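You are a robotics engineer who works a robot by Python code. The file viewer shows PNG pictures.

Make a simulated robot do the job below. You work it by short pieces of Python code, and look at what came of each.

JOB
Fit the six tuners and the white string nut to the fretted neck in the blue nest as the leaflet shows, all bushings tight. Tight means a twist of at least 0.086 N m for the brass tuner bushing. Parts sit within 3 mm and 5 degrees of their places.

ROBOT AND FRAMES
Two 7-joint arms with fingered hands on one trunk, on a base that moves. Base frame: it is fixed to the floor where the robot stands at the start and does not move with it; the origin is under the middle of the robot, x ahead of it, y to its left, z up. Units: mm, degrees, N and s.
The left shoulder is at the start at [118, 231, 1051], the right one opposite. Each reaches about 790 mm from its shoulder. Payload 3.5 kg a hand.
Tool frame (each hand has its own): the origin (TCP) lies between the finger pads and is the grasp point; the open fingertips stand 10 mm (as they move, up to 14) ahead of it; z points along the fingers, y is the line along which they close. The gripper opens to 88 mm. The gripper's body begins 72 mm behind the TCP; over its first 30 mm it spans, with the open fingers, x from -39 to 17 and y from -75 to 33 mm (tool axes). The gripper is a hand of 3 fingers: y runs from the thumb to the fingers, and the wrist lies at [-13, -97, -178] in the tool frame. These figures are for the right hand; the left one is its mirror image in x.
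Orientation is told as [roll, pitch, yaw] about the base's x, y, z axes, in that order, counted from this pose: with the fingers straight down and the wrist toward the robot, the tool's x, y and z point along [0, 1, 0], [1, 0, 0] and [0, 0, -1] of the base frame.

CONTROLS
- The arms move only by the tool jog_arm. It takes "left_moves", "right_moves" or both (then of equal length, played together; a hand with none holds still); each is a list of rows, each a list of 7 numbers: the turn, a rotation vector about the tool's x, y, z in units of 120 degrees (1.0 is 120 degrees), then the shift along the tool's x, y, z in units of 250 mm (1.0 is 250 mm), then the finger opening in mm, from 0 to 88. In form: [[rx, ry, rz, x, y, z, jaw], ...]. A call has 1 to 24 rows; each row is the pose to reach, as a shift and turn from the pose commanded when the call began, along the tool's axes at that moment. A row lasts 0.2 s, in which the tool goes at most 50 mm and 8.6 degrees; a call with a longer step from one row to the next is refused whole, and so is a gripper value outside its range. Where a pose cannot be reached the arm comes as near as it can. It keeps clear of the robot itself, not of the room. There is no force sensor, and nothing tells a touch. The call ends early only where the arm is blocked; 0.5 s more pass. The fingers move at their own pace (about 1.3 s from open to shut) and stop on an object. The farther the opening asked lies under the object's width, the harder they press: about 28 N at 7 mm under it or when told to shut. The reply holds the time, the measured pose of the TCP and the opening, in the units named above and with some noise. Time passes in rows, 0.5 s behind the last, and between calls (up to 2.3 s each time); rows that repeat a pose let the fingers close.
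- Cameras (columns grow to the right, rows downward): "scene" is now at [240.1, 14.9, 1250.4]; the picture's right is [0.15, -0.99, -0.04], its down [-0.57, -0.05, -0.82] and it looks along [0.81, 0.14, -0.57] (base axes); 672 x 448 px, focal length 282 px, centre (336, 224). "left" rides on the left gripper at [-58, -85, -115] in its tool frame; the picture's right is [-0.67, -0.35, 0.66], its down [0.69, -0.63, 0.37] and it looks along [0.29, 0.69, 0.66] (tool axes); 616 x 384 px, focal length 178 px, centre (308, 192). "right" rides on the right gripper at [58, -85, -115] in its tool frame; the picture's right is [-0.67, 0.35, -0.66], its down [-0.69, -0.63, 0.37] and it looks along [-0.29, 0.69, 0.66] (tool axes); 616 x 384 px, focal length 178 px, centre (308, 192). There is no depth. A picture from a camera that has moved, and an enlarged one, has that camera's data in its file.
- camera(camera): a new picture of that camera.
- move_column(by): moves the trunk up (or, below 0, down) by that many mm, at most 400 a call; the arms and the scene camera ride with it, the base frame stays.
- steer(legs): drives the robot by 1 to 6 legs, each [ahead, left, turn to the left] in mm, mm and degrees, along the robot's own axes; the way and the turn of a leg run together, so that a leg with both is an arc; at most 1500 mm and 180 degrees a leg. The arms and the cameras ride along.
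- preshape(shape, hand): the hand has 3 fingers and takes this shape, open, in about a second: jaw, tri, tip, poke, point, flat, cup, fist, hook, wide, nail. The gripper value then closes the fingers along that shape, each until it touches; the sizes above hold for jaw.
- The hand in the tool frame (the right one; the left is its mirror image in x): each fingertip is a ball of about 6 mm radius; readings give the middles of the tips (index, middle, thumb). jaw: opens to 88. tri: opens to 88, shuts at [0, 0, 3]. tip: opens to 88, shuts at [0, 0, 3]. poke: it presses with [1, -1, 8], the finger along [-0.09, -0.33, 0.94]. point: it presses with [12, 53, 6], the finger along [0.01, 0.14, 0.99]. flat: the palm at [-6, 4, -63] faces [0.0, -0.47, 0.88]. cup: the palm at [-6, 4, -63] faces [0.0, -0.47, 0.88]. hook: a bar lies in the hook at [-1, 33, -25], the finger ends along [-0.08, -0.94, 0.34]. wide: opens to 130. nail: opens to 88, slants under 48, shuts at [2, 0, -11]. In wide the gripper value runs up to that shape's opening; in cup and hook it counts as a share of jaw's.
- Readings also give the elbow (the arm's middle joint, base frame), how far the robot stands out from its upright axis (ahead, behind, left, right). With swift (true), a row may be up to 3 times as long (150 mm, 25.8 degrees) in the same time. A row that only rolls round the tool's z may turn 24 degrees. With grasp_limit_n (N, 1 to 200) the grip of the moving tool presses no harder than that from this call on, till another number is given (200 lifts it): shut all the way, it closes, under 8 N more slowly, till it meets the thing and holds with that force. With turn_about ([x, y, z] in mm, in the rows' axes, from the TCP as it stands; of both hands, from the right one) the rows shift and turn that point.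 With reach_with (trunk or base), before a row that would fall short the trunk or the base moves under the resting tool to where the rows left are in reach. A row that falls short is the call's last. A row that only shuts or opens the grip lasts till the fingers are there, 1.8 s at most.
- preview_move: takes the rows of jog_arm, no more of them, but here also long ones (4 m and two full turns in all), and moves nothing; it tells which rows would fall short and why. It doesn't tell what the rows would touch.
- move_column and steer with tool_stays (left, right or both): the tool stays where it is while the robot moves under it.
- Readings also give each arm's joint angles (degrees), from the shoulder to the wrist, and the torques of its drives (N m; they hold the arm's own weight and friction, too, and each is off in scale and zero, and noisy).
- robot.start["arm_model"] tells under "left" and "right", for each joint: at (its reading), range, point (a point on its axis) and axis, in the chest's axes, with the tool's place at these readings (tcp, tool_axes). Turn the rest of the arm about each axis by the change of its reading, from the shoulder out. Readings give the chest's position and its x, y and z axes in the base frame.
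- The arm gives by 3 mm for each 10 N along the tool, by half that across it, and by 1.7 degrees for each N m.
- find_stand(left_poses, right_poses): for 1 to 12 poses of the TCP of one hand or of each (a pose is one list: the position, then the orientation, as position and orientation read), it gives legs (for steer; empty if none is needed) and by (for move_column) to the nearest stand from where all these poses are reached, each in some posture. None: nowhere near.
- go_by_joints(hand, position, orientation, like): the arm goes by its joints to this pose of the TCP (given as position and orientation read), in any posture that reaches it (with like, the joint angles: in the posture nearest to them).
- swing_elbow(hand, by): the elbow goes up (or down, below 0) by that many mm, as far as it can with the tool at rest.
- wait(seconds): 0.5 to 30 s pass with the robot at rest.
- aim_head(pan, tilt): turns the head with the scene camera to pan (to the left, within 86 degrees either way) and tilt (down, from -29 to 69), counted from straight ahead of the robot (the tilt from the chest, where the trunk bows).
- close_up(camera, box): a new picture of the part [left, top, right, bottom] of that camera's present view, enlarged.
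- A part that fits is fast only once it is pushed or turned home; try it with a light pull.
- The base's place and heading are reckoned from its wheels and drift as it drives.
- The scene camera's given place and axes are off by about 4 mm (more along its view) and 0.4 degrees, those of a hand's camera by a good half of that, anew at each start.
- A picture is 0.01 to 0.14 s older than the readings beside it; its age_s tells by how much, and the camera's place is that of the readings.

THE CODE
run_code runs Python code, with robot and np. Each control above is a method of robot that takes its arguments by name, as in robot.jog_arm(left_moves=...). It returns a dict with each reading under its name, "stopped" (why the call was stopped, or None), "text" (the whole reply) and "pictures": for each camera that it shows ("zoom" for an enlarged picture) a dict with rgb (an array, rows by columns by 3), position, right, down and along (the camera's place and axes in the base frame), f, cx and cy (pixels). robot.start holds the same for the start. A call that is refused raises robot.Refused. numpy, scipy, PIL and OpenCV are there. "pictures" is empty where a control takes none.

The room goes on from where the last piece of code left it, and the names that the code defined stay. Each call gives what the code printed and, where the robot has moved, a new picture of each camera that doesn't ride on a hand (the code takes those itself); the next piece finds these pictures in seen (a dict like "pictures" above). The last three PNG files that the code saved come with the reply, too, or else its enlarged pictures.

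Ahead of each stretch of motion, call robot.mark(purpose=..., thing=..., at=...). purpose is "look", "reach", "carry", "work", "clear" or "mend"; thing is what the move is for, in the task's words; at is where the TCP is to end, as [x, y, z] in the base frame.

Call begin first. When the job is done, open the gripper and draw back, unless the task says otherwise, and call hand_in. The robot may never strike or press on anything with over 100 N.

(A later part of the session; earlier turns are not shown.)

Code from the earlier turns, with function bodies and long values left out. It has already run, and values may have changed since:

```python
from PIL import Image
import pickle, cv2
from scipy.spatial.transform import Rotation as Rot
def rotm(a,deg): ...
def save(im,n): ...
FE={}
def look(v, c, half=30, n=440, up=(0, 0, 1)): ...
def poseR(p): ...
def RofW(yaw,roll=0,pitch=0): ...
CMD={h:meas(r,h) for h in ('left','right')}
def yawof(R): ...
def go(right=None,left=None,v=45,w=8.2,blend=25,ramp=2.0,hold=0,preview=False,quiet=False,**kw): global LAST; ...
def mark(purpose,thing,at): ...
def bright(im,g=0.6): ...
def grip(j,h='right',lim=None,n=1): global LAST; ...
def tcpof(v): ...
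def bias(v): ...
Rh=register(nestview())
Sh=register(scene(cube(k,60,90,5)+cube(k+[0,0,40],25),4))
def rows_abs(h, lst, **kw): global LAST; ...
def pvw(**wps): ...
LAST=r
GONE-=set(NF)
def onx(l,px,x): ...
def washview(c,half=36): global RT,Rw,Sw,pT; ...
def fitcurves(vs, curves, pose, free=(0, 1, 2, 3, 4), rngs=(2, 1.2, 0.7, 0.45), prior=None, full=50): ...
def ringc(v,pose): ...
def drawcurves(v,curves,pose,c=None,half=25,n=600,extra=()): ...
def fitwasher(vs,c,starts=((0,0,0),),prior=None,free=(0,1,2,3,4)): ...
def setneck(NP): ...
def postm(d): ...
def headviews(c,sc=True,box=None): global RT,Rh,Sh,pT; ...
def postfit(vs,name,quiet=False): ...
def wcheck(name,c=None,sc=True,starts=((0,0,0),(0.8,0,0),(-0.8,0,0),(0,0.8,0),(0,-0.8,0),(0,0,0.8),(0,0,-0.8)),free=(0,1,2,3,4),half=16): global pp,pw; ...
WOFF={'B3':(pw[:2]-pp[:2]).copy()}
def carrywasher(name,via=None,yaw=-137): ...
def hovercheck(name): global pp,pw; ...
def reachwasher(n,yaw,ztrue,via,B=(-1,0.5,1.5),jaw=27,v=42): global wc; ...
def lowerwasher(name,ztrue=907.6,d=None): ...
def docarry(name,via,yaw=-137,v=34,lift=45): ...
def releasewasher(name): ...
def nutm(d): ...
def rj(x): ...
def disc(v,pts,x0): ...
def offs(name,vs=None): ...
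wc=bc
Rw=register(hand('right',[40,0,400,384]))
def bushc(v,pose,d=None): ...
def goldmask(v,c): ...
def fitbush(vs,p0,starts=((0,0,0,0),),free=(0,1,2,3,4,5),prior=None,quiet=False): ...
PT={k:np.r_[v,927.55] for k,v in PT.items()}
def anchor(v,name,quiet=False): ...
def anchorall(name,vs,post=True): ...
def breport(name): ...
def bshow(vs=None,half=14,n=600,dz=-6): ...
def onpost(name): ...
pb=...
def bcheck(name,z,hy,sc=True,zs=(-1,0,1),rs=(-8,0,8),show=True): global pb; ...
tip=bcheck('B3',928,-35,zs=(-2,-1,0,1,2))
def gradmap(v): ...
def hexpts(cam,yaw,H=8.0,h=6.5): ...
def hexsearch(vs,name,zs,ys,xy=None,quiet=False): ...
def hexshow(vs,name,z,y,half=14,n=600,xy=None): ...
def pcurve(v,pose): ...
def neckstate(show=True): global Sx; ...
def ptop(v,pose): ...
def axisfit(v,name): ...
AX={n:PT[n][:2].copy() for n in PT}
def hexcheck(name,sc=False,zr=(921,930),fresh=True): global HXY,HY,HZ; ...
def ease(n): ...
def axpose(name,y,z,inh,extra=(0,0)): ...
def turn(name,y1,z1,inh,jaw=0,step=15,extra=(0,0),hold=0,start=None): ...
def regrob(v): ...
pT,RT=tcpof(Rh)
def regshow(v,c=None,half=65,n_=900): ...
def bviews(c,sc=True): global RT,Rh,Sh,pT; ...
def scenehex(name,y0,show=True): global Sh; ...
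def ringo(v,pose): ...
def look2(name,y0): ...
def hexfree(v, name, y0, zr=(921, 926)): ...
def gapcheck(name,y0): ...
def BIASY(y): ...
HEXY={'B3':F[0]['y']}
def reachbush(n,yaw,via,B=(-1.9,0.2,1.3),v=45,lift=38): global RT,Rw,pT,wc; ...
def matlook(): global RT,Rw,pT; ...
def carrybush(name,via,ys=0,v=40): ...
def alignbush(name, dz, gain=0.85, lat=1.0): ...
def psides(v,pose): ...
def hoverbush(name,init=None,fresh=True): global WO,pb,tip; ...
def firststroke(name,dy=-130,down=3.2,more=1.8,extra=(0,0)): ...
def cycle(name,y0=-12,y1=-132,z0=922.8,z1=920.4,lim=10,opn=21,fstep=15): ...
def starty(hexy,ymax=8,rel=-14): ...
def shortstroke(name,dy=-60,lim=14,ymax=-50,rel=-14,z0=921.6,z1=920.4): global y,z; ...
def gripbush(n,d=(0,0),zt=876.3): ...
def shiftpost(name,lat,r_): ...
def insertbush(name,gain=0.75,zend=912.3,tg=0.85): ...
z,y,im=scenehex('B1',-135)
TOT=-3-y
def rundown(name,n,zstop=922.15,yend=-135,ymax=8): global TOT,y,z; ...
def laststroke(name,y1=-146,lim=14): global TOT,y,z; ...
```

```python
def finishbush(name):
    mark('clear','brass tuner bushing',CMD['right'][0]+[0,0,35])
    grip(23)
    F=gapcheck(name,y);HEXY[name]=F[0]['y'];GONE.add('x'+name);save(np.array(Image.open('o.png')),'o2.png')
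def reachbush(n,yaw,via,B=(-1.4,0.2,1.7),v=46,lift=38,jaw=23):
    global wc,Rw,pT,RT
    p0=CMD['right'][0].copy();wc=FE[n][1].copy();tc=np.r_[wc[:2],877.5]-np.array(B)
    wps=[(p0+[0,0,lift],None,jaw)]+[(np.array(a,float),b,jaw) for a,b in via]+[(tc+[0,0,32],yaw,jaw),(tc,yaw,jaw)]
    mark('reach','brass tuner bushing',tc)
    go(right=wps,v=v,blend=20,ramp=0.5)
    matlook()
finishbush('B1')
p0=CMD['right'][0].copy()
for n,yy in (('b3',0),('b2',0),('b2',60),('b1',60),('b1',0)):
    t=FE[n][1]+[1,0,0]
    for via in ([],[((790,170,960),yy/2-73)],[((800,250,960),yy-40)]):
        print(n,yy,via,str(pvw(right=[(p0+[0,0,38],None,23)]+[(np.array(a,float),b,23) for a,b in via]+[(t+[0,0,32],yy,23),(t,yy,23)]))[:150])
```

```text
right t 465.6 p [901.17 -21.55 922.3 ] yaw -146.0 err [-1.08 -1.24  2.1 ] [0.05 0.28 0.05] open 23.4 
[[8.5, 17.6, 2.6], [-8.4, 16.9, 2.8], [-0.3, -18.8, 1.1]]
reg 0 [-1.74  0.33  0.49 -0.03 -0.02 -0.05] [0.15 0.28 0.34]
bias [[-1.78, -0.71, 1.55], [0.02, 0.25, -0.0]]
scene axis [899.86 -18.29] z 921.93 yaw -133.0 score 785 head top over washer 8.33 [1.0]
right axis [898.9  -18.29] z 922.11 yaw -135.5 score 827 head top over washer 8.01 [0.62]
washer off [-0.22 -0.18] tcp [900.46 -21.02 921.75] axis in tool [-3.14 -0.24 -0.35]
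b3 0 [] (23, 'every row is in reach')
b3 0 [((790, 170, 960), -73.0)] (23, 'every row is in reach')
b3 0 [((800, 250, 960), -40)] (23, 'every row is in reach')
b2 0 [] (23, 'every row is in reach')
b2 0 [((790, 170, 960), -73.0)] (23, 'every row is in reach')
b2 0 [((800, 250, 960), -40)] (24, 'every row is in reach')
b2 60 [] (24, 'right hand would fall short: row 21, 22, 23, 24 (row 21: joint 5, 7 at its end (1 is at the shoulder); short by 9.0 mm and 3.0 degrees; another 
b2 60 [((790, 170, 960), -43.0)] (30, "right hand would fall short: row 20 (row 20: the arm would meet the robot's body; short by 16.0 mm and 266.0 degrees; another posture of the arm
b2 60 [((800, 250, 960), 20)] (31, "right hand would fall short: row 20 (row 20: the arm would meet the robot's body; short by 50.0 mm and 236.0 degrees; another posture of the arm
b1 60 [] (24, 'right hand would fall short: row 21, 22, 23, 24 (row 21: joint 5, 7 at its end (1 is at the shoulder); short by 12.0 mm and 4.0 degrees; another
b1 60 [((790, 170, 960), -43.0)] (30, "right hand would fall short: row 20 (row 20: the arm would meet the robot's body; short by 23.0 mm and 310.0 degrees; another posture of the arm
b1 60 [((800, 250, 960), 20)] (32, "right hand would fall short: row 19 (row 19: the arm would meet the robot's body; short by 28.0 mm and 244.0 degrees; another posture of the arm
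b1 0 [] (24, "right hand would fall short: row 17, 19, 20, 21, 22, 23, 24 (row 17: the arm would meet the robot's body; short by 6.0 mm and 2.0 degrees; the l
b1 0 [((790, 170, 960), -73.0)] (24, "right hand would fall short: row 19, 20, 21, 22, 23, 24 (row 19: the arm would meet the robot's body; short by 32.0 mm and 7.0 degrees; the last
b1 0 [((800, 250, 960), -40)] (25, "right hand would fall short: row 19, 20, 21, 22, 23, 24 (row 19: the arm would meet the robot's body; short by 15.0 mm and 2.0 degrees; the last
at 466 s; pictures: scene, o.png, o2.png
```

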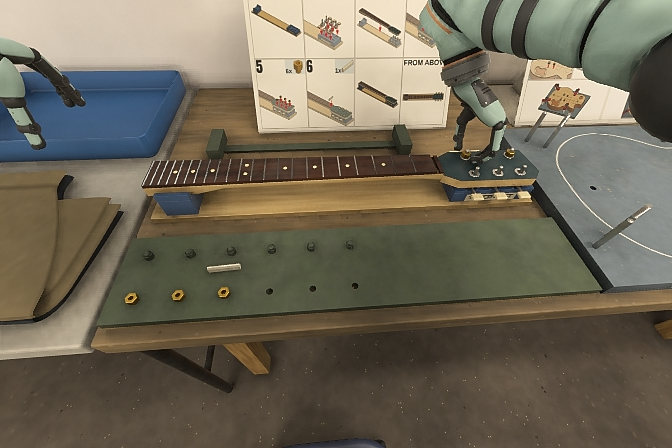

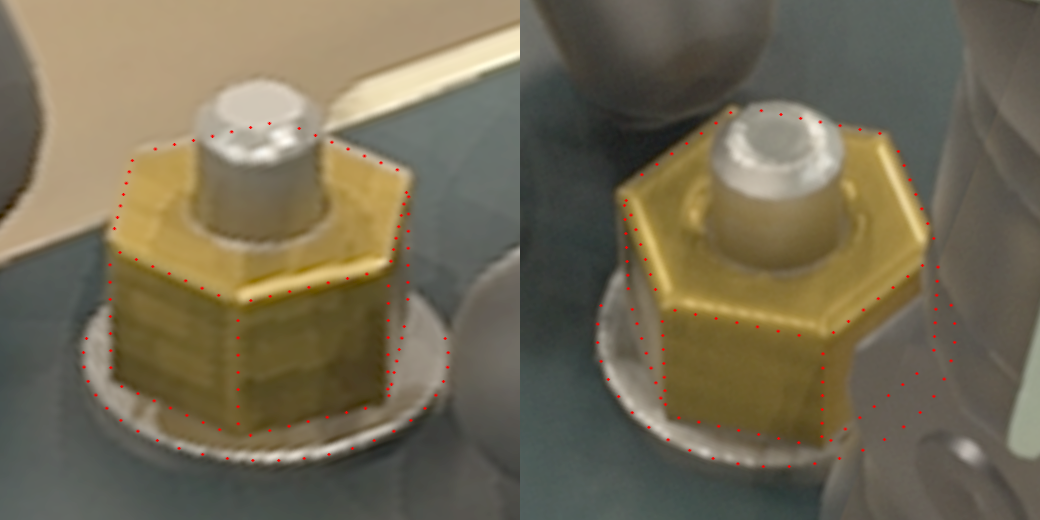

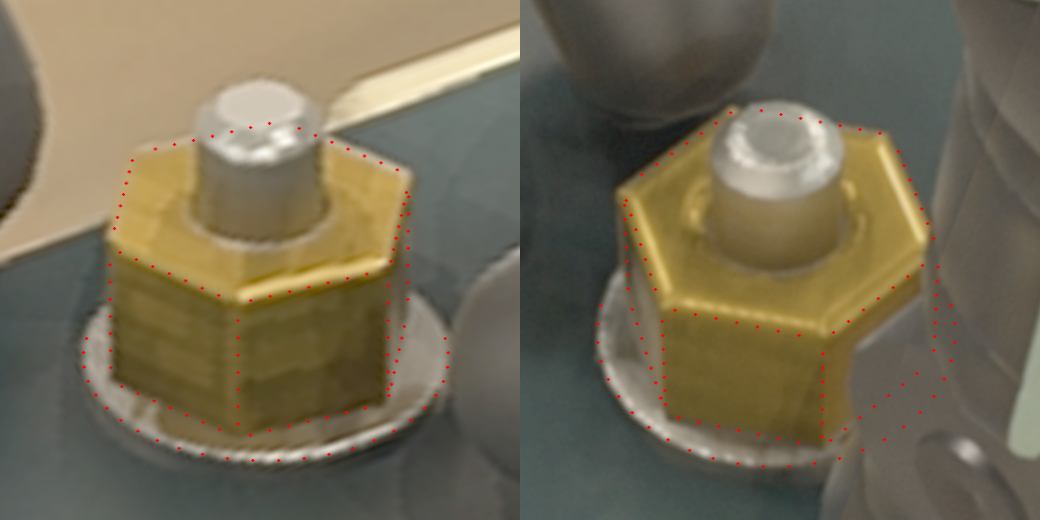

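```python
reachbush('b3',0,[((785,180,958),-70)],v=48)
```

```text
right t 471.1 p [691.43 368.85 877.5 ] yaw -0.1 err [-1.87 -1.75  1.7 ] [-0.2   0.1  -0.05] open 23.9 
reg right 9 0 / 0 dv [ 0.75  0.96  0.33 -0.04 -0.07 -0.08] med 0.033 0.000 sd [0.05 0.08 0.11]
tcp [692.32 370.28 878.26] bias [-0.98 -0.32  2.46] bushing in tool [ 0.53 -0.42  2.97] [[8.5, 17.6, 2.6], [-8.4, 16.9, 2.8], [-0.7, -17.9, 2.1]]
at 471 s; pictures: scene, o.png
```

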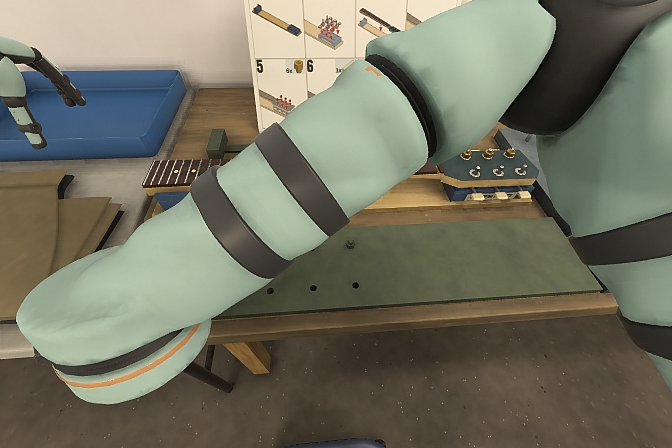

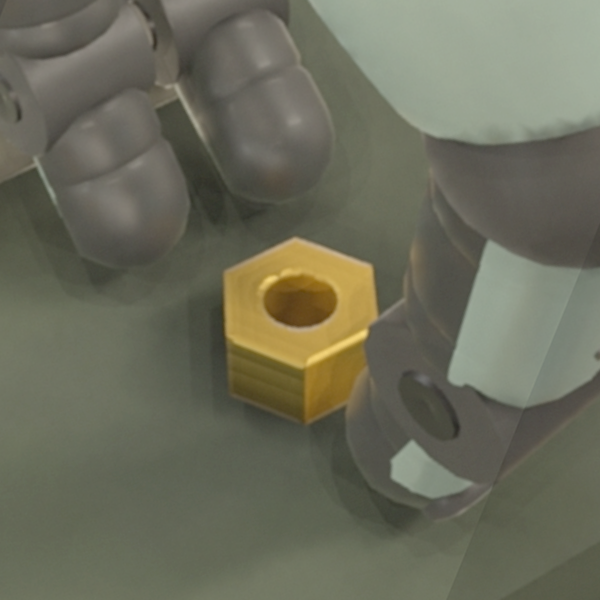

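```python
gripbush('b3',d=(-0.2,0.35))
carrybush('F3',[((770,170,962),0)],v=44)
hoverbush('F3')
```

```text
right t 472.4 p [690.77 372.28 876.6 ] yaw -0.1 err [-2.33  1.33  2.76] [-0.2   0.   -0.05] open 6.3 
[[9.1, 7.2, 4.3], [-7.8, 9.2, 3.2], [0.0, -13.3, 2.4]]
right t 476.9 p [856.34 -96.33 950.1 ] yaw -0.1 err [-0.43  1.57  1.4 ] [-0.2   0.   -0.05] open 6.3 
[[8.2, 7.7, 2.9], [-7.8, 8.4, 2.7], [0.3, -9.0, 2.3]]
reg 0 [ 0.43  0.01  0.37  0.01  0.16 -0.02] [0.12 0.22 0.17]
bias [[-0.7, 0.47, 1.96], [-0.19, 0.16, -0.07]]
right washer shift [0.11 0.09] [0.89] post lateral 0.83 [0.94] right [-0.55 -0.84]
scene washer shift [0.06 0.18] [0.86] post lateral 0.83 [0.79] right [-0.72 -0.69]
bush [857.14 -97.66 950.66   2.44   4.62  -3.48] [0.79, 0.74] 102.7
bush [857.17 -97.66 950.64   2.37   4.63  -3.34] [0.79, 0.73] 101.9
bush [857.15 -97.66 950.65   2.41   4.62  -3.36] [0.79, 0.73] 101.9
top [857.14 -97.66 950.66] tilt [2.4 4.6] hexyaw -3.5 | tip [855.97 -96.95 935.72] tip-post [0.   0.45 8.17] | inhand [-0.14  1.18 -0.  ] rel yaw -3.4
at 477 s; pictures: scene, o.png
```

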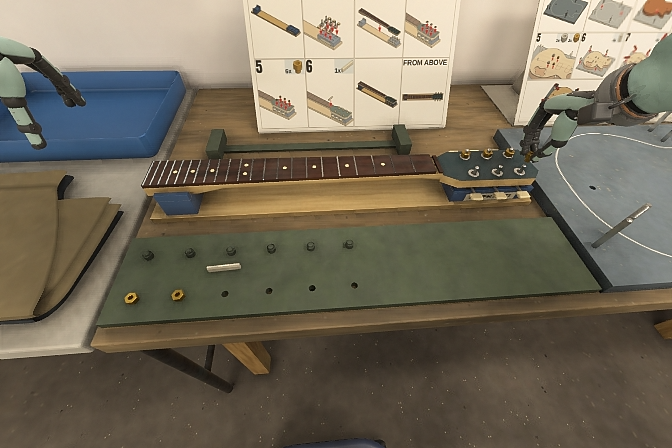

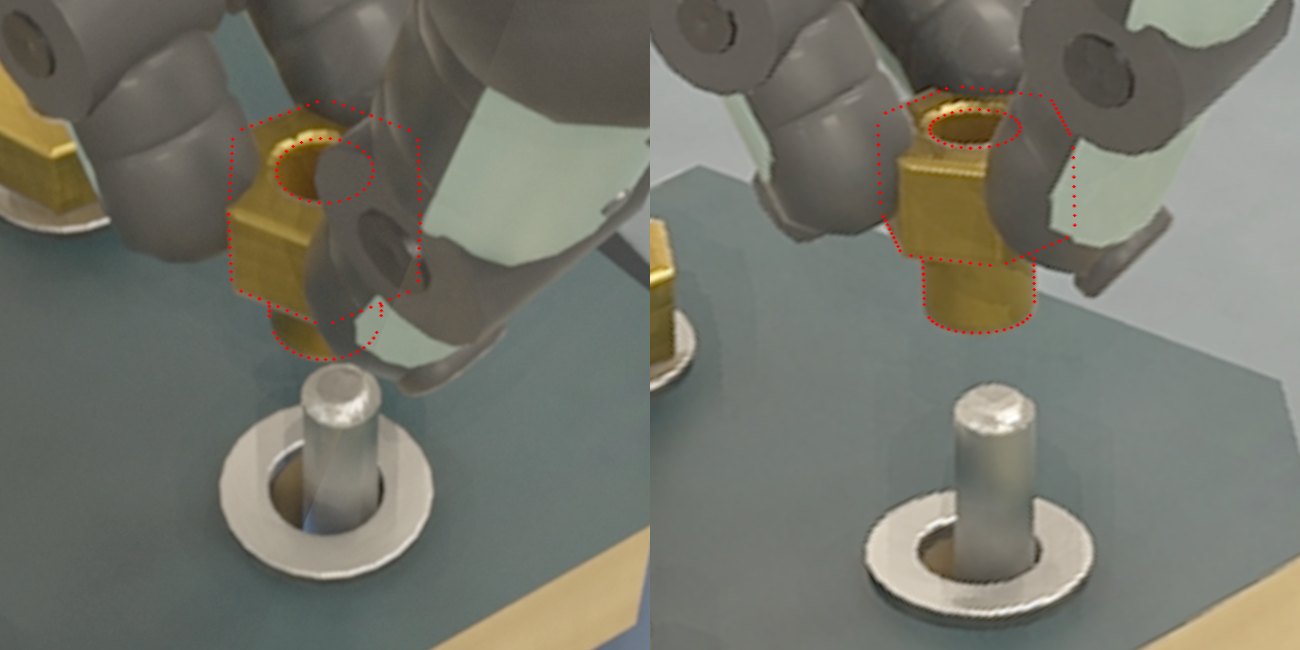

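```python
Wc=PT['F3'][:2]+WOFF['F3'];est=[]
for v in (Rh,Sh):
    d,w=anchor(v,'F3');est.append(d[:2])
def insertbush(name,gain=0.75,zend=912.3,tg=0.85,lean=(0,0)):
    p0,R0=CMD['right'];p,R=tcpof(Rh);w=np.cross(poseR(pb)[:,2],[0,0,1.])*tg;Rc=Rot.from_rotvec(w).as_matrix()
    d=np.r_[(PT[name][:2]-tip[:2])*gain,0]+Rc@(p-tip)-(p-tip);h=tip[2]-PT[name][2];L=tip[2]-zend;ln=np.r_[lean,0]
    Rm=Rot.from_rotvec(w*0.6).as_matrix()@R0;R1=Rc@R0
    rows=[(p0+0.6*d-[0,0,0.3*h],Rm,0),(p0+d-[0,0,0.65*h],R1,0)]+[(p0+d+ln*f-[0,0,z],R1,0) for z,f in zip((h,h+3,h+7,h+10.5,L-2,L),(0,0,0.5,1,1,1))]
    mark('carry','brass tuner bushing',p0+d-[0,0,L+2])
    z0=bias(Rh)[0][2];rows_abs('right',rows)
    bviews(np.r_[PT[name][:2],927.],True);print('z bias change %.2f'%(bias(Rh)[0][2]-z0),'tcp',pT.round(2),LAST['right_fingertips'])
    save(np.hstack([bright(look(v,np.r_[PT[name][:2],921.],15,600)['rgb'],0.6) for v in (Rh,Sh)]),'o.png')
d=0.5*(np.array([-0.52,-0.64])+est[0]);print(est,d)
PT['F3'][:2]+=d;WOFF['F3']=WOFF['F3']-d;AX['F3']=PT['F3'][:2]+0.5*WOFF['F3'];print(WOFF['F3'])
insertbush('F3',lean=WOFF['F3']*0.9)
```

```text
right post [-0.19 -0.81] [0.93] washer [0.2  0.23] [0.89] stored [0.2  0.23]
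scene post [-0.18 -1.  ] [0.86] washer [0.2  0.23] [0.86] stored [0.2  0.23]
[array([-0.19199487, -0.81497202]), array([-0.17536037, -0.99895633])] [-0.35599743 -0.72748601]
[0.55442645 0.95282192]
right t 478.7 p [855.02 -99.02 928.5 ] yaw 0.1 err [-0.99 -1.69  3.24] [-0.09  0.19  0.07] open 6.3 
reg 0 [ 0.25  0.48  0.37  0.07 -0.01 -0.14] [0.08 0.2  0.27]
bias [[-0.74, -0.03, 3.45], [-0.02, 0.18, -0.07]]
z bias change 1.49 tcp [855.28 -97.36 928.71] [[8.6, 7.1, 3.4], [-7.8, 8.4, 2.7], [0.3, -9.0, 2.3]]
at 479 s; pictures: scene, o.png
```

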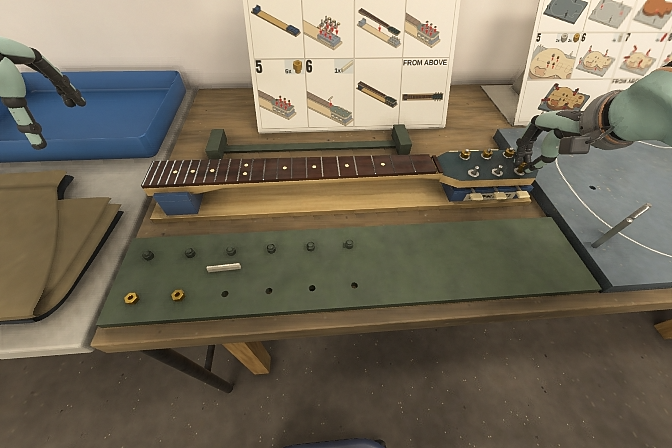

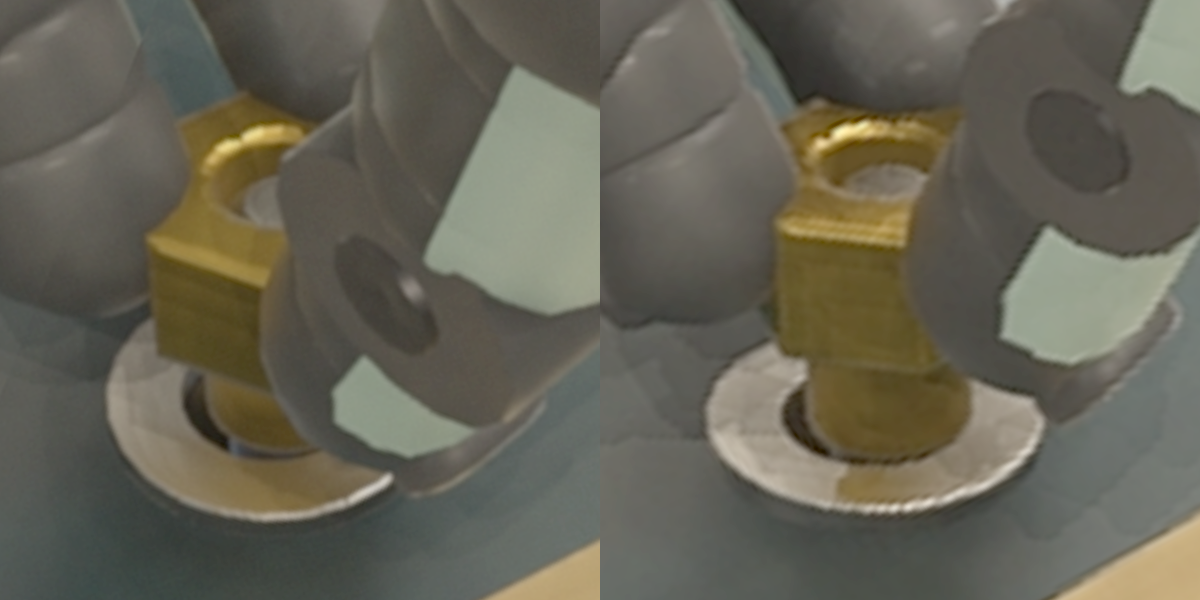

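```python
def wigglein(name,lean,dy=-35,dz=0.0):
    p0,R0=CMD['right'];b0=bias(Rh)[0];pt=p0+b0;ax=np.r_[AX[name],0];rows=[];n=5
    for k in range(1,n+1):
        t=k/n;Rz=rotm([0,0,1],dy*t);b=b0+t*np.r_[-0.5,0.2,0]
        p=ax+Rz@(pt-ax)-b+np.r_[lean,0]*min(1,k/2);p[2]=p0[2]+dz*t;rows.append((p,Rz@R0,0))
    mark('work','brass tuner bushing',rows[-1][0]);rows_abs('right',rows)
    bviews(np.r_[PT[name][:2],927.],True);print('tcp',pT.round(2),LAST['right_fingertips'])
    save(np.hstack([bright(look(v,np.r_[PT[name][:2],921.],15,600)['rgb'],0.6) for v in (Rh,Sh)]),'o.png')
AX['F3']=np.array([855.9,-97.7])
wigglein('F3',(0.1,1.2))
```

```text
right t 480.1 p [855.69 -96.14 927.7 ] yaw -35.1 err [-1.23 -0.11  2.44] [-0.   -0.02 -0.13] open 6.3 
reg 0 [ 0.26 -0.07 -0.65 -0.07 -0.02 -0.04] [0.14 0.17 0.15]
bias [[-1.02, 0.01, 2.18], [-0.07, -0.04, -0.16]]
tcp [855.9  -96.02 927.43] [[8.6, 7.1, 3.4], [-7.8, 8.4, 2.7], [0.3, -9.0, 2.3]]
at 480 s; pictures: scene, o.png
```

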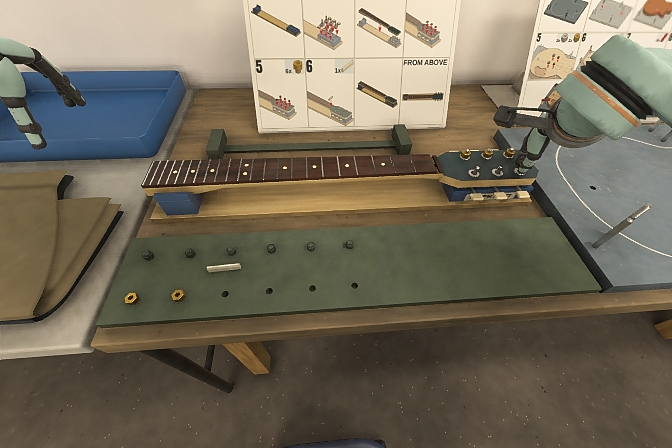

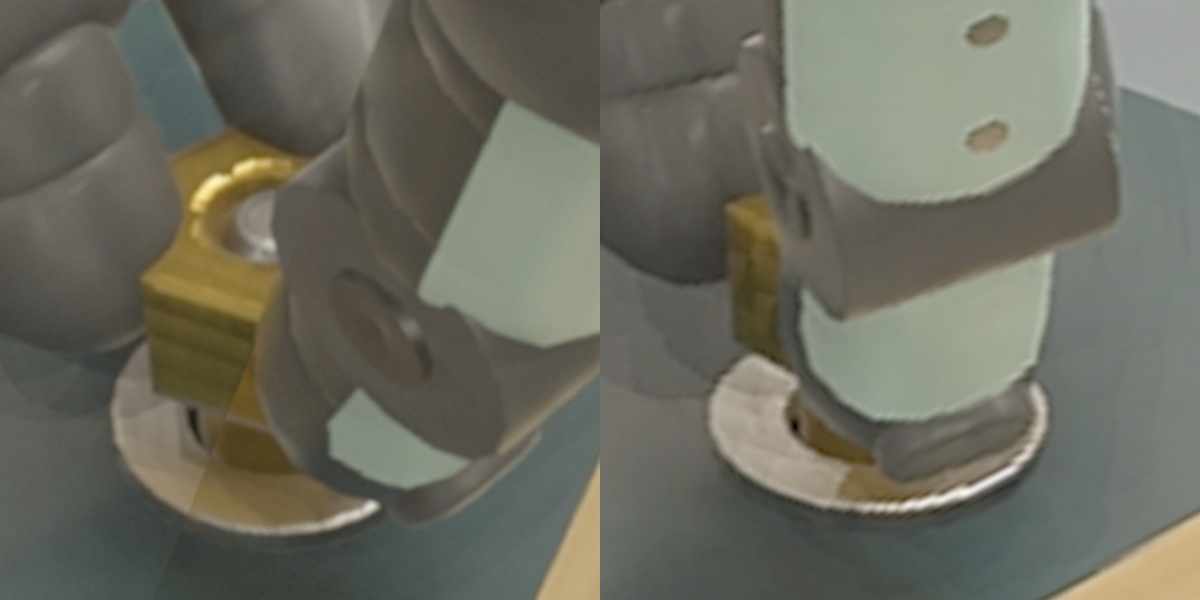

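```python
AX['F3']=np.array([856.1,-97.2])
firststroke('F3',dy=-100,down=3.3,more=1.4)
z,y,im=scenehex('F3',-135);TOT=-38-y;print(TOT);save(im,'o.png');neckstate(False)
```

```text
every row is in reach
right t 482.9 p [857.54 -96.2  923.9 ] yaw -135.2 err [-1.85  1.71  3.34] [-0.16  0.   -0.32] open 6.3 
[124.7, 58.0, -118.3, 69.3, -127.9, 147.9, -81.2]
scene axis [856.07 -97.63] 0.97 hex z 924.45 yaw -129 score 224 open 6.3 [[8.6, 7.1, 3.4], [-7.8, 8.4, 2.7], [-1.5, -8.0, 2.3]]
91.0
reg scene 2 0 / 0 dv [ 0.02 -0.02  0.07  0.01 -0.   -0.  ] med 0.002 0.000 sd [0.35 0.3  0.38]
B3 post [-0.16  1.21] [0.25] washer [-0.22 -0.66] [0.31]
B2 post [0.01 0.1 ] [0.72] washer [-0.46 -1.03] [0.46]
B1 post [0.35 0.51] [0.65] washer [ 0.14 -0.23] [0.56]
F3 post [1.39 0.53] [0.58] washer [ 0.17 -0.34] [0.35]
F2 post [-0.28  0.19] [0.95] washer [0.58 0.58] [0.85]
F1 post [-0.14  0.16] [0.85] washer [0.57 0.52] [0.87]
at 483 s; pictures: scene, o.png
```

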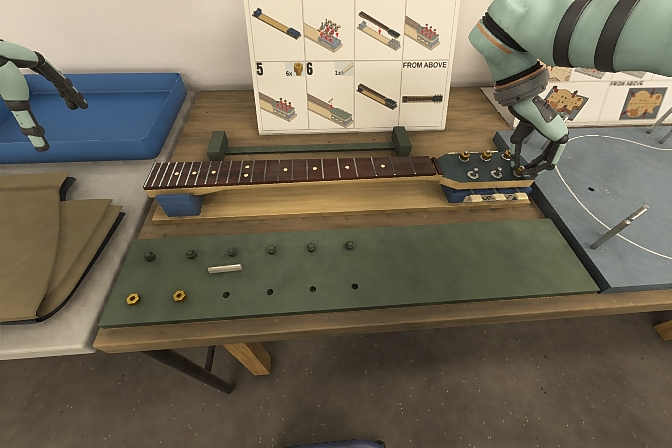

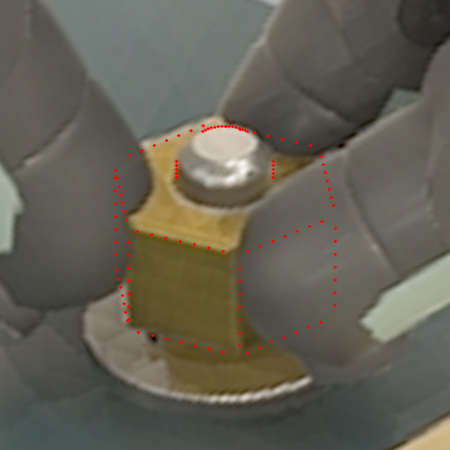

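```python
AX['F3']=np.array([855.8,-97.6])
rundown('F3',7,ymax=2,zstop=921.9)
```

```text
right t 489.7 p [857.63 -99.85 924.  ] yaw -135.1 err [-1.68 -0.13  2.55] [ 0.07  0.07 -0.15] open 4.1 
scene axis [855.64 -97.76] 0.94 hex z 924.20 yaw -148 score 326 open 4.1 [[6.7, 5.1, 3.3], [-6.8, 11.1, 3.2], [0.3, -9.3, 2.2]]
  stroke from 2.0 rel -13.0 turned 139.0 total 230.0
right t 495.5 p [ 857.58 -100.16  924.1 ] yaw -135.3 err [-1.72 -0.45  2.9 ] [ 0.    0.   -0.35] open 7.0 
scene axis [855.87 -97.57] 0.9 hex z 923.90 yaw -145 score 334 open 7.0 [[6.7, 5.1, 3.3], [-6.8, 11.1, 3.2], [0.7, -10.5, 2.3]]
  stroke from -14.0 rel -10.0 turned 117.0 total 347.0
right t 501.3 p [ 857.8  -100.22  923.9 ] yaw -135.2 err [-1.5  -0.51  3.  ] [ 0.14 -0.   -0.25] open 5.6 
scene axis [855.51 -97.57] 0.86 hex z 923.55 yaw -152 score 326 open 5.6 [[8.0, 5.2, 2.5], [-7.8, 10.3, 2.7], [0.4, -9.1, 1.9]]
  stroke from -11.0 rel -17.0 turned 127.0 total 474.0
right t 507.3 p [857.2  -99.22 924.3 ] yaw -135.2 err [-2.1   0.5   3.75] [ 0.07  0.07 -0.25] open 6.6 
scene axis [855.67 -97.41] 0.99 hex z 923.20 yaw -147 score 316 open 6.6 [[8.4, 3.4, 3.4], [-7.8, 10.3, 2.7], [1.1, -9.7, 2.0]]
  stroke from -18.0 rel -12.0 turned 115.0 total 589.0
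right t 513.2 p [858.12 -99.75 922.8 ] yaw -135.0 err [-1.19 -0.04  2.6 ] [-0.07  0.21 -0.05] open 7.7 
scene axis [855.78 -97.64] 0.99 hex z 922.85 yaw -146 score 328 open 7.7 [[7.3, 5.5, 3.2], [-7.8, 10.3, 2.7], [-0.5, -10.6, 1.8]]
  stroke from -13.0 rel -11.0 turned 119.0 total 708.0
right t 519.4 p [857.12 -99.84 923.5 ] yaw -135.3 err [-2.19 -0.13  3.3 ] [ 0.07  0.35 -0.35] open 4.8 
scene axis [855.88 -97.47] 0.98 hex z 922.45 yaw -152 score 280 open 4.8 [[7.3, 5.5, 3.2], [-8.4, 9.3, 2.7], [-0.5, -10.6, 1.8]]
  stroke from -12.0 rel -17.0 turned 126.0 total 834.0
right t 525.3 p [858.32 -98.7  925.  ] yaw -135.5 err [-0.98  1.02  4.8 ] [-0.21 -0.21 -0.45] open 3.4 
scene axis [855.67 -97.45] 0.97 hex z 922.05 yaw -151 score 314 open 3.4 [[8.4, 4.8, 2.8], [-7.7, 9.8, 4.3], [0.1, -7.8, 1.8]]
  stroke from -18.0 rel -16.0 turned 119.0 total 953.0
at 525 s; pictures: scene, o.png
```

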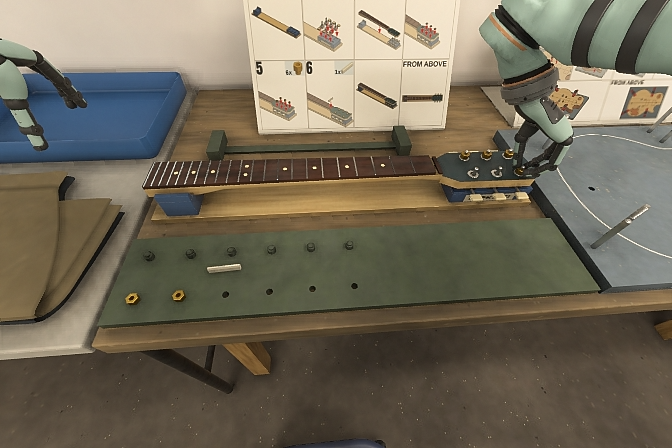

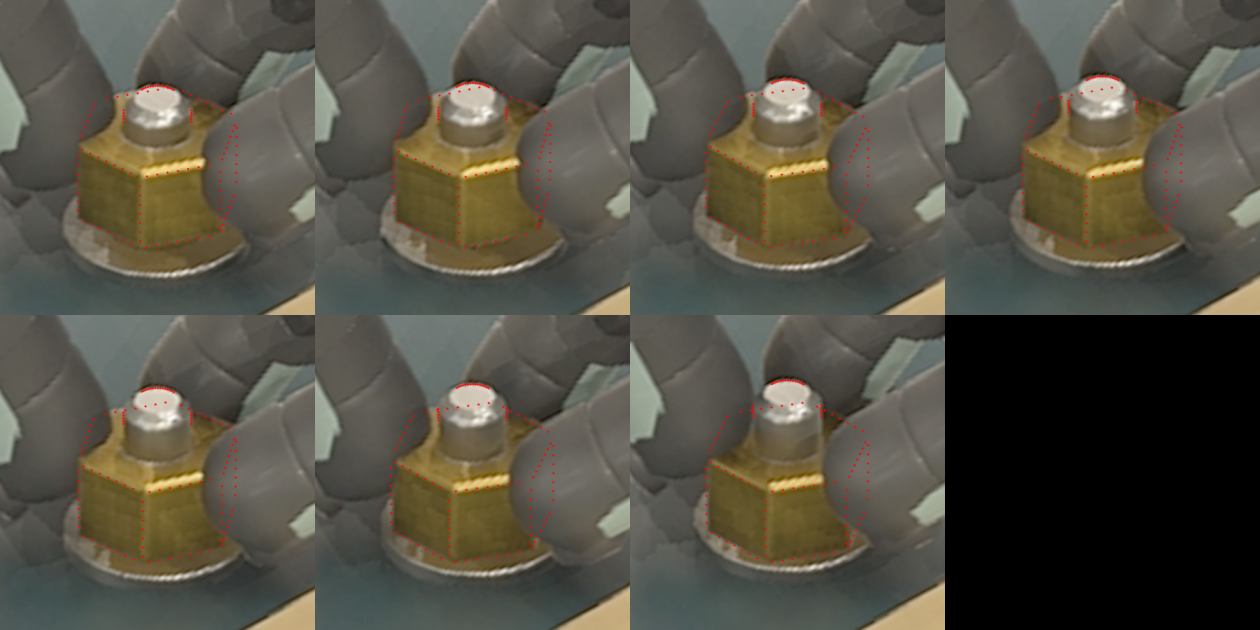

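```python
def laststroke(name,y1=-146,lim=14,z0=921.5,z1=919.9,ymax=8):
    global z,y,TOT
    yp=y;y0=starty(y,ymax);cycle(name,y0=y0,y1=y1,z0=z0,z1=z1,lim=lim,fstep=14);z,y=look2(name,y1+5);t=(yp-y0+30)%60-30+y0-y;TOT+=t
    print('from',y0,'rel',y-y1,'turned',t,'total',TOT,LAST['right_joint angles']);return y-y1
rel=laststroke('F3',y1=-150,lim=13,ymax=2)
```

```text
right t 531.5 p [858.23 -99.83 923.4 ] yaw -150.1 err [-0.27  0.34  3.5 ] [-0.22 -0.01 -0.05] open 5.1 
scene axis [855.66 -97.72] 0.99 hex z 921.50 yaw -155 score 256 open 5.1 [[7.2, 4.7, 3.4], [-7.7, 9.8, 4.3], [-1.2, -8.8, 2.7]]
reg 0 [-0.63  0.35  0.91 -0.02  0.01 -0.06] [0.14 0.21 0.19]
bias [[-1.4, 0.18, 4.45], [-0.24, -0.0, -0.11]]
tcp [857.1  -99.99 924.35] yaw -150.11 torques [15.3, 0.34, 4.59, -2.07, 0.69, 0.85, -0.14]
from -17.0 rel -5.0 turned 124.0 total 1077.0 [123.2, 60.3, -115.4, 66.9, -123.6, 148.8, -68.9]
at 531 s; pictures: scene, o.png
```

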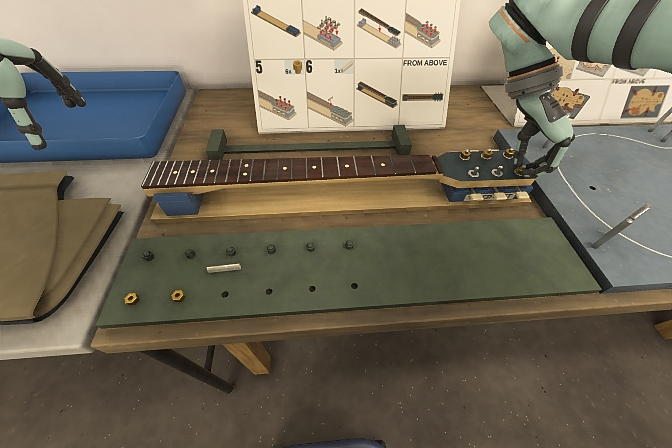

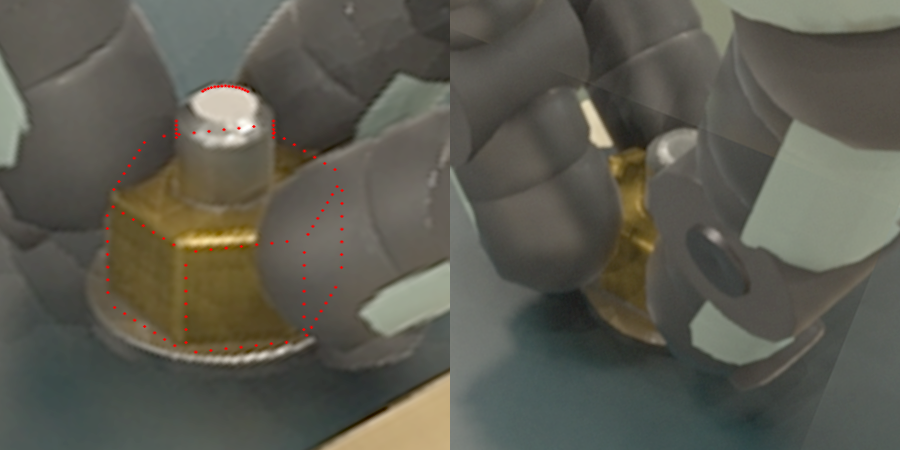

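```python
TILT=[0.0]
def axpose(name,y,z,inh,extra=(0,0)):
    R=RofW(y)@rotm([1,0,0],TILT[0]);p=np.r_[AX[name]+extra,0]-R@np.r_[inh[:2],3.0]-BIASY(y);p[2]=z;return p,R
def hexpose(name,y0,sc=True,fresh=True):
    global HY,HXY,INT
    if fresh: bviews(np.r_[PT[name][:2],924],sc)
    vs=(Sh,Rh) if sc else (Rh,);F=[hexfree(v,name,y0) for v in vs]
    for f,v in zip(F,vs):
        f['xyt']=f['xy']-f['d'][:2]*(f['z']-922.35)/f['el'];print(v['cam'],'axis',f['xyt'].round(2),'yaw %.1f score %d'%(f['y'],f['score']))
    HXY=F[-1]['xyt'];HY=np.mean([f['y'] for f in F]);INT=RT.T@(np.r_[HXY,919.5]-pT)
    print('tcp',pT.round(2),'hand yaw %.1f'%yawof(RT),'axis (z 919.5) in tool',INT.round(2),'open',LAST['right_opening'],LAST['right_fingertips'])
    save(np.hstack([f['im'] for f in F]),'o.png');return F
p,R=CMD['right'];inh=np.array([-3.6,0.0]);TILT[0]=-3.0
pu,Ru=axpose('F3',-147,920.6,inh)
rows=[(p,R,21),(pu,Ru,21)]+turn('F3',-95,920.6,inh,jaw=21,step=18,start=(pu,Ru))
mark('work','brass tuner bushing',rows[-1][0])
try:
    rows_abs('right',rows)
except robot.Refused as e: print(e)
F=hexpose('F3',-95)
```

```text
right t 534.5 p [860.18 -99.36 922.5 ] yaw -94.9 err [-1.1 -0.9  1.9] [0.22 0.18 0.04] open 21.5 
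reg 0 [-1.38 -0.31 -0.87 -0.01 -0.01  0.03] [0.16 0.17 0.15]
bias [[-1.47, -0.47, 1.13], [0.21, 0.17, 0.07]]
scene axis [855.34 -97.38] yaw -99.0 score 830
right axis [855.42 -96.7 ] yaw -95.5 score 524
tcp [859.81 -98.93 921.73] hand yaw -94.9 axis (z 919.5) in tool [-4.56 -1.95  2.15] open 21.5 [[6.9, 16.9, 2.9], [-6.8, 17.0, 3.4], [0.5, -16.0, 1.8]]
at 535 s; pictures: scene, o.png
```

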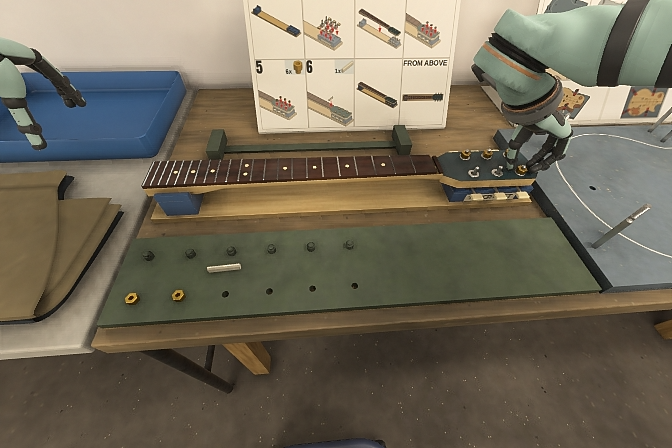

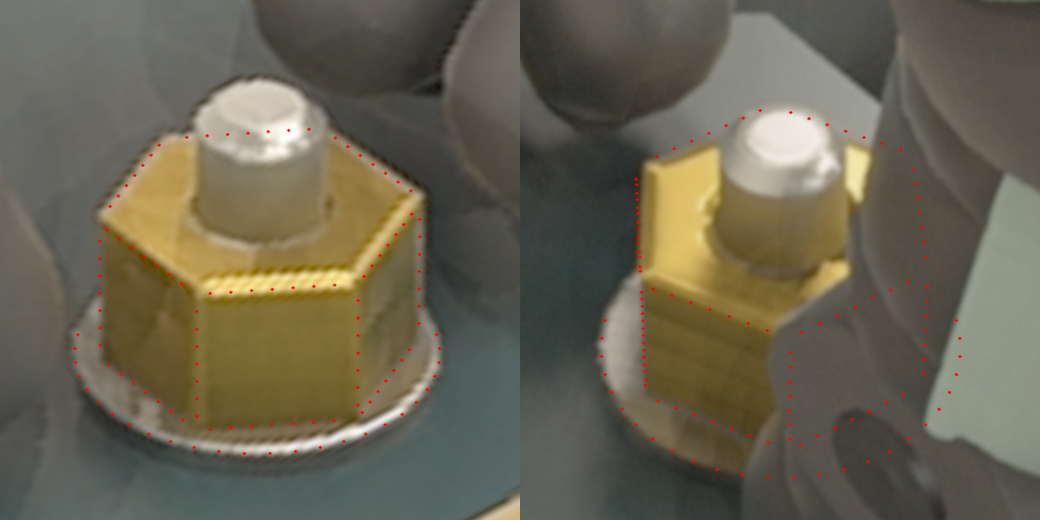

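```python
p,R=CMD['right'];p1=p+[-0.63,0.86,0.6];AX['F3']=np.array([855.4,-97.1])
rows_abs('right',[(p1,R,21),(p1,R,7)],grasp_limit_n=30)
def griplook(name,y0):
    global z,y
    z,y,im=scenehex(name,y0)
    bviews(np.r_[PT[name][:2],924],False);print('tcp',pT.round(2),'yaw %.2f'%yawof(RT),'axis in tool',(RT.T@(np.r_[AX[name],919.5]-pT)).round(2),'torques',LAST['right_joint torques'])
    save(np.hstack([bright(look(v,np.r_[PT[name][:2],921],20,620)['rgb'],0.6) for v in (Sh,Rh)]),'o.png')
griplook('F3',-105)
```

```text
right t 536.0 p [860.19 -96.2  925.9 ] yaw -94.7 err [-0.47  1.4   4.7 ] [0.11 0.09 0.24] open 8.0 
scene axis [852.77 -95.91] 0.63 hex z 924.05 yaw -118 score 343 open 8.0 [[6.1, 3.6, 0.8], [-8.6, 10.1, 3.1], [2.1, -4.3, 0.7]]
reg 0 [-1.17  0.4  -0.42 -0.02 -0.   -0.09] [0.16 0.16 0.15]
bias [[-1.36, 1.44, 3.77], [0.09, 0.09, 0.16]]
tcp [859.3  -96.16 924.97] yaw -94.84 axis in tool [-3.79  0.98  5.53] torques [11.89, 0.77, 3.24, -1.64, 0.31, 0.55, -0.11]
at 536 s; pictures: scene, o.png
```

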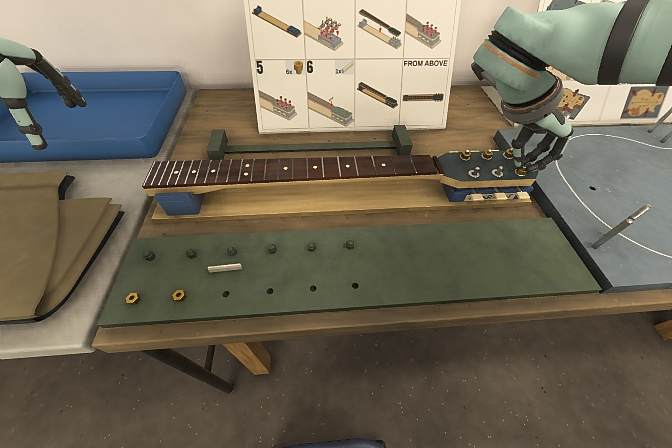

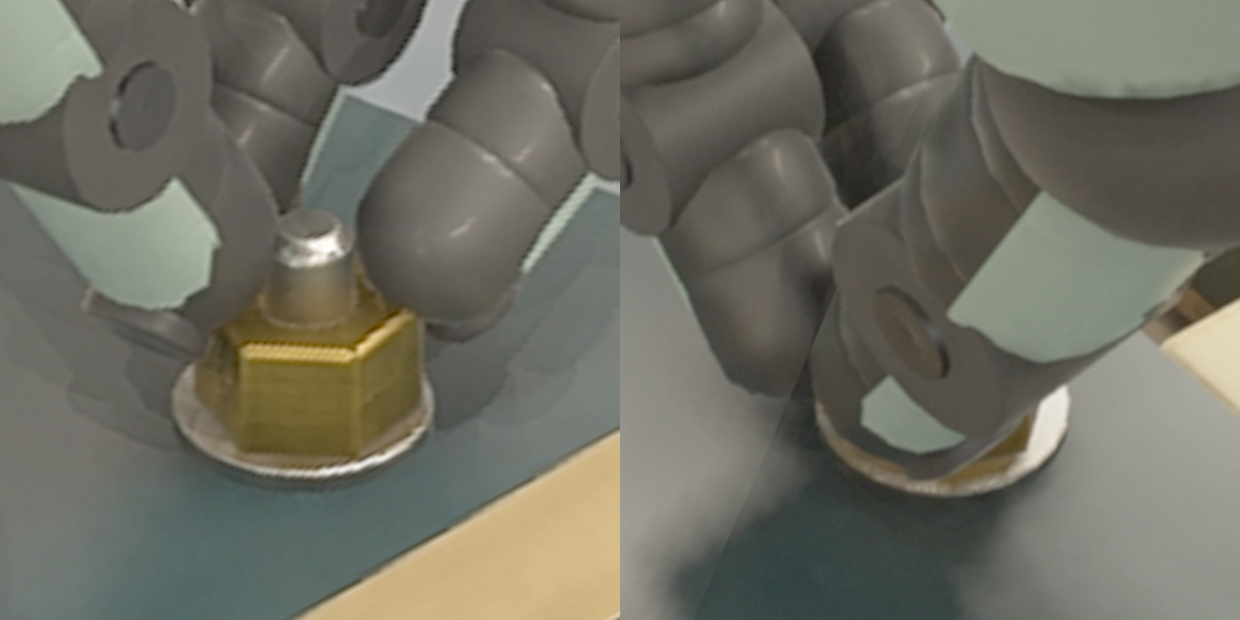

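```python
LOG=[]
def logit(tag,r=None):
    r=r or LAST;LOG.append(dict(tag=tag,q=np.array(r['right_joint angles']),t=np.array(r['right_joint torques']),tips=r['right_fingertips'],R=CMD['right'][1].copy(),p=CMD['right'][0].copy(),op=r['right_opening']))
logit('F3 climbed')
for k in range(3):
    r=robot.camera(camera='right');print([k for k in r.keys()][:4],r.get('right_joint torques'),r.get('time'))
grip(21);logit('F3 open')
AM=robot.start['arm_model']['right']
def jac(q,ref=(0,0,0)):
    # 7x6: joint torque per wrench (force N, moment N m) at ref, in tool axes
    Rm=np.eye(3);t=np.zeros(3);ax=[];pt=[]
    for i in range(7):
        a=Rm@np.array(AM['axis'][i]);a/=np.linalg.norm(a);p=Rm@np.array(AM['point'][i])+t;ax.append(a);pt.append(p)
        Ri=Rot.from_rotvec(a*np.radians(q[i]-AM['at'][i])).as_matrix();Rm=Ri@Rm;t=Ri@(t-p)+p
    T=Rm@np.array(AM['tool_axes']).T;c=Rm@np.array(AM['tcp'])+t+T@np.array(ref)
    return np.array([np.r_[T.T@np.cross(a,c-p)/1000,T.T@a] for a,p in zip(ax,pt)])
np.set_printoptions(suppress=True,linewidth=160)
print(jac(LOG[-1]['q'],(-3,0,3)).round(3));print(LOG[-2]['t'],LOG[-1]['t'])
print(jac([122.9,42.3,-118.8,49.0,-121.3,152.9,-77.6],(-3,0,3)).round(3))
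F=hexpose('F3',-115)
```

```text
['stopped', 'text', 'taken', 'pictures'] None None
['stopped', 'text', 'taken', 'pictures'] None None
['stopped', 'text', 'taken', 'pictures'] None None
right t 537.3 p [858.4  -98.58 923.7 ] yaw -94.8 err [-2.25 -0.98  2.5 ] [0.12 0.19 0.14] open 20.6 
[[6.4, 16.0, 3.0], [-7.1, 17.1, 3.8], [0.5, -18.2, 2.8]]
[[ 0.136 -0.131 -0.433  0.168  0.957 -0.237]
 [-0.045  0.339 -0.033  0.434  0.144  0.889]
 [ 0.109 -0.284 -0.211  0.688  0.584 -0.431]
 [-0.2   -0.158  0.118 -0.121 -0.493 -0.862]
 [-0.154 -0.116  0.07   0.657 -0.691  0.303]
 [-0.159  0.022 -0.003 -0.071 -0.388  0.919]
 [ 0.031  0.008 -0.006 -0.     0.602  0.799]]
[11.89  0.77  3.24 -1.64  0.31  0.55 -0.11] [15.45  0.23  5.57 -2.92 -0.36  0.01  0.01]
[[-0.056 -0.19  -0.474  0.841  0.46  -0.284]
 [ 0.336  0.226 -0.108  0.37  -0.107  0.923]
 [-0.212 -0.197 -0.092  0.714 -0.603 -0.356]
 [-0.193  0.066  0.134 -0.61  -0.287 -0.738]
 [-0.192 -0.036  0.03   0.21  -0.957  0.199]
 [-0.156  0.042 -0.014 -0.186 -0.375  0.908]
 [ 0.031  0.008 -0.006 -0.     0.602  0.799]]
reg 0 [-2.08 -0.05 -2.88  0.   -0.   -0.07] [0.16 0.9  0.15]
bias [[-3.63, -0.49, -0.61], [0.12, 0.19, 0.07]]
scene axis [855.29 -97.77] yaw -111.5 score 830
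right axis [854.85 -95.74] yaw -111.5 score 458
tcp [857.02 -98.09 920.59] hand yaw -94.9 axis (z 919.5) in tool [-2.37 -2.21  0.98] open 20.6 [[6.4, 16.0, 3.0], [-7.1, 17.1, 3.8], [0.5, -18.2, 2.8]]
at 537 s; pictures: scene, o.png
```

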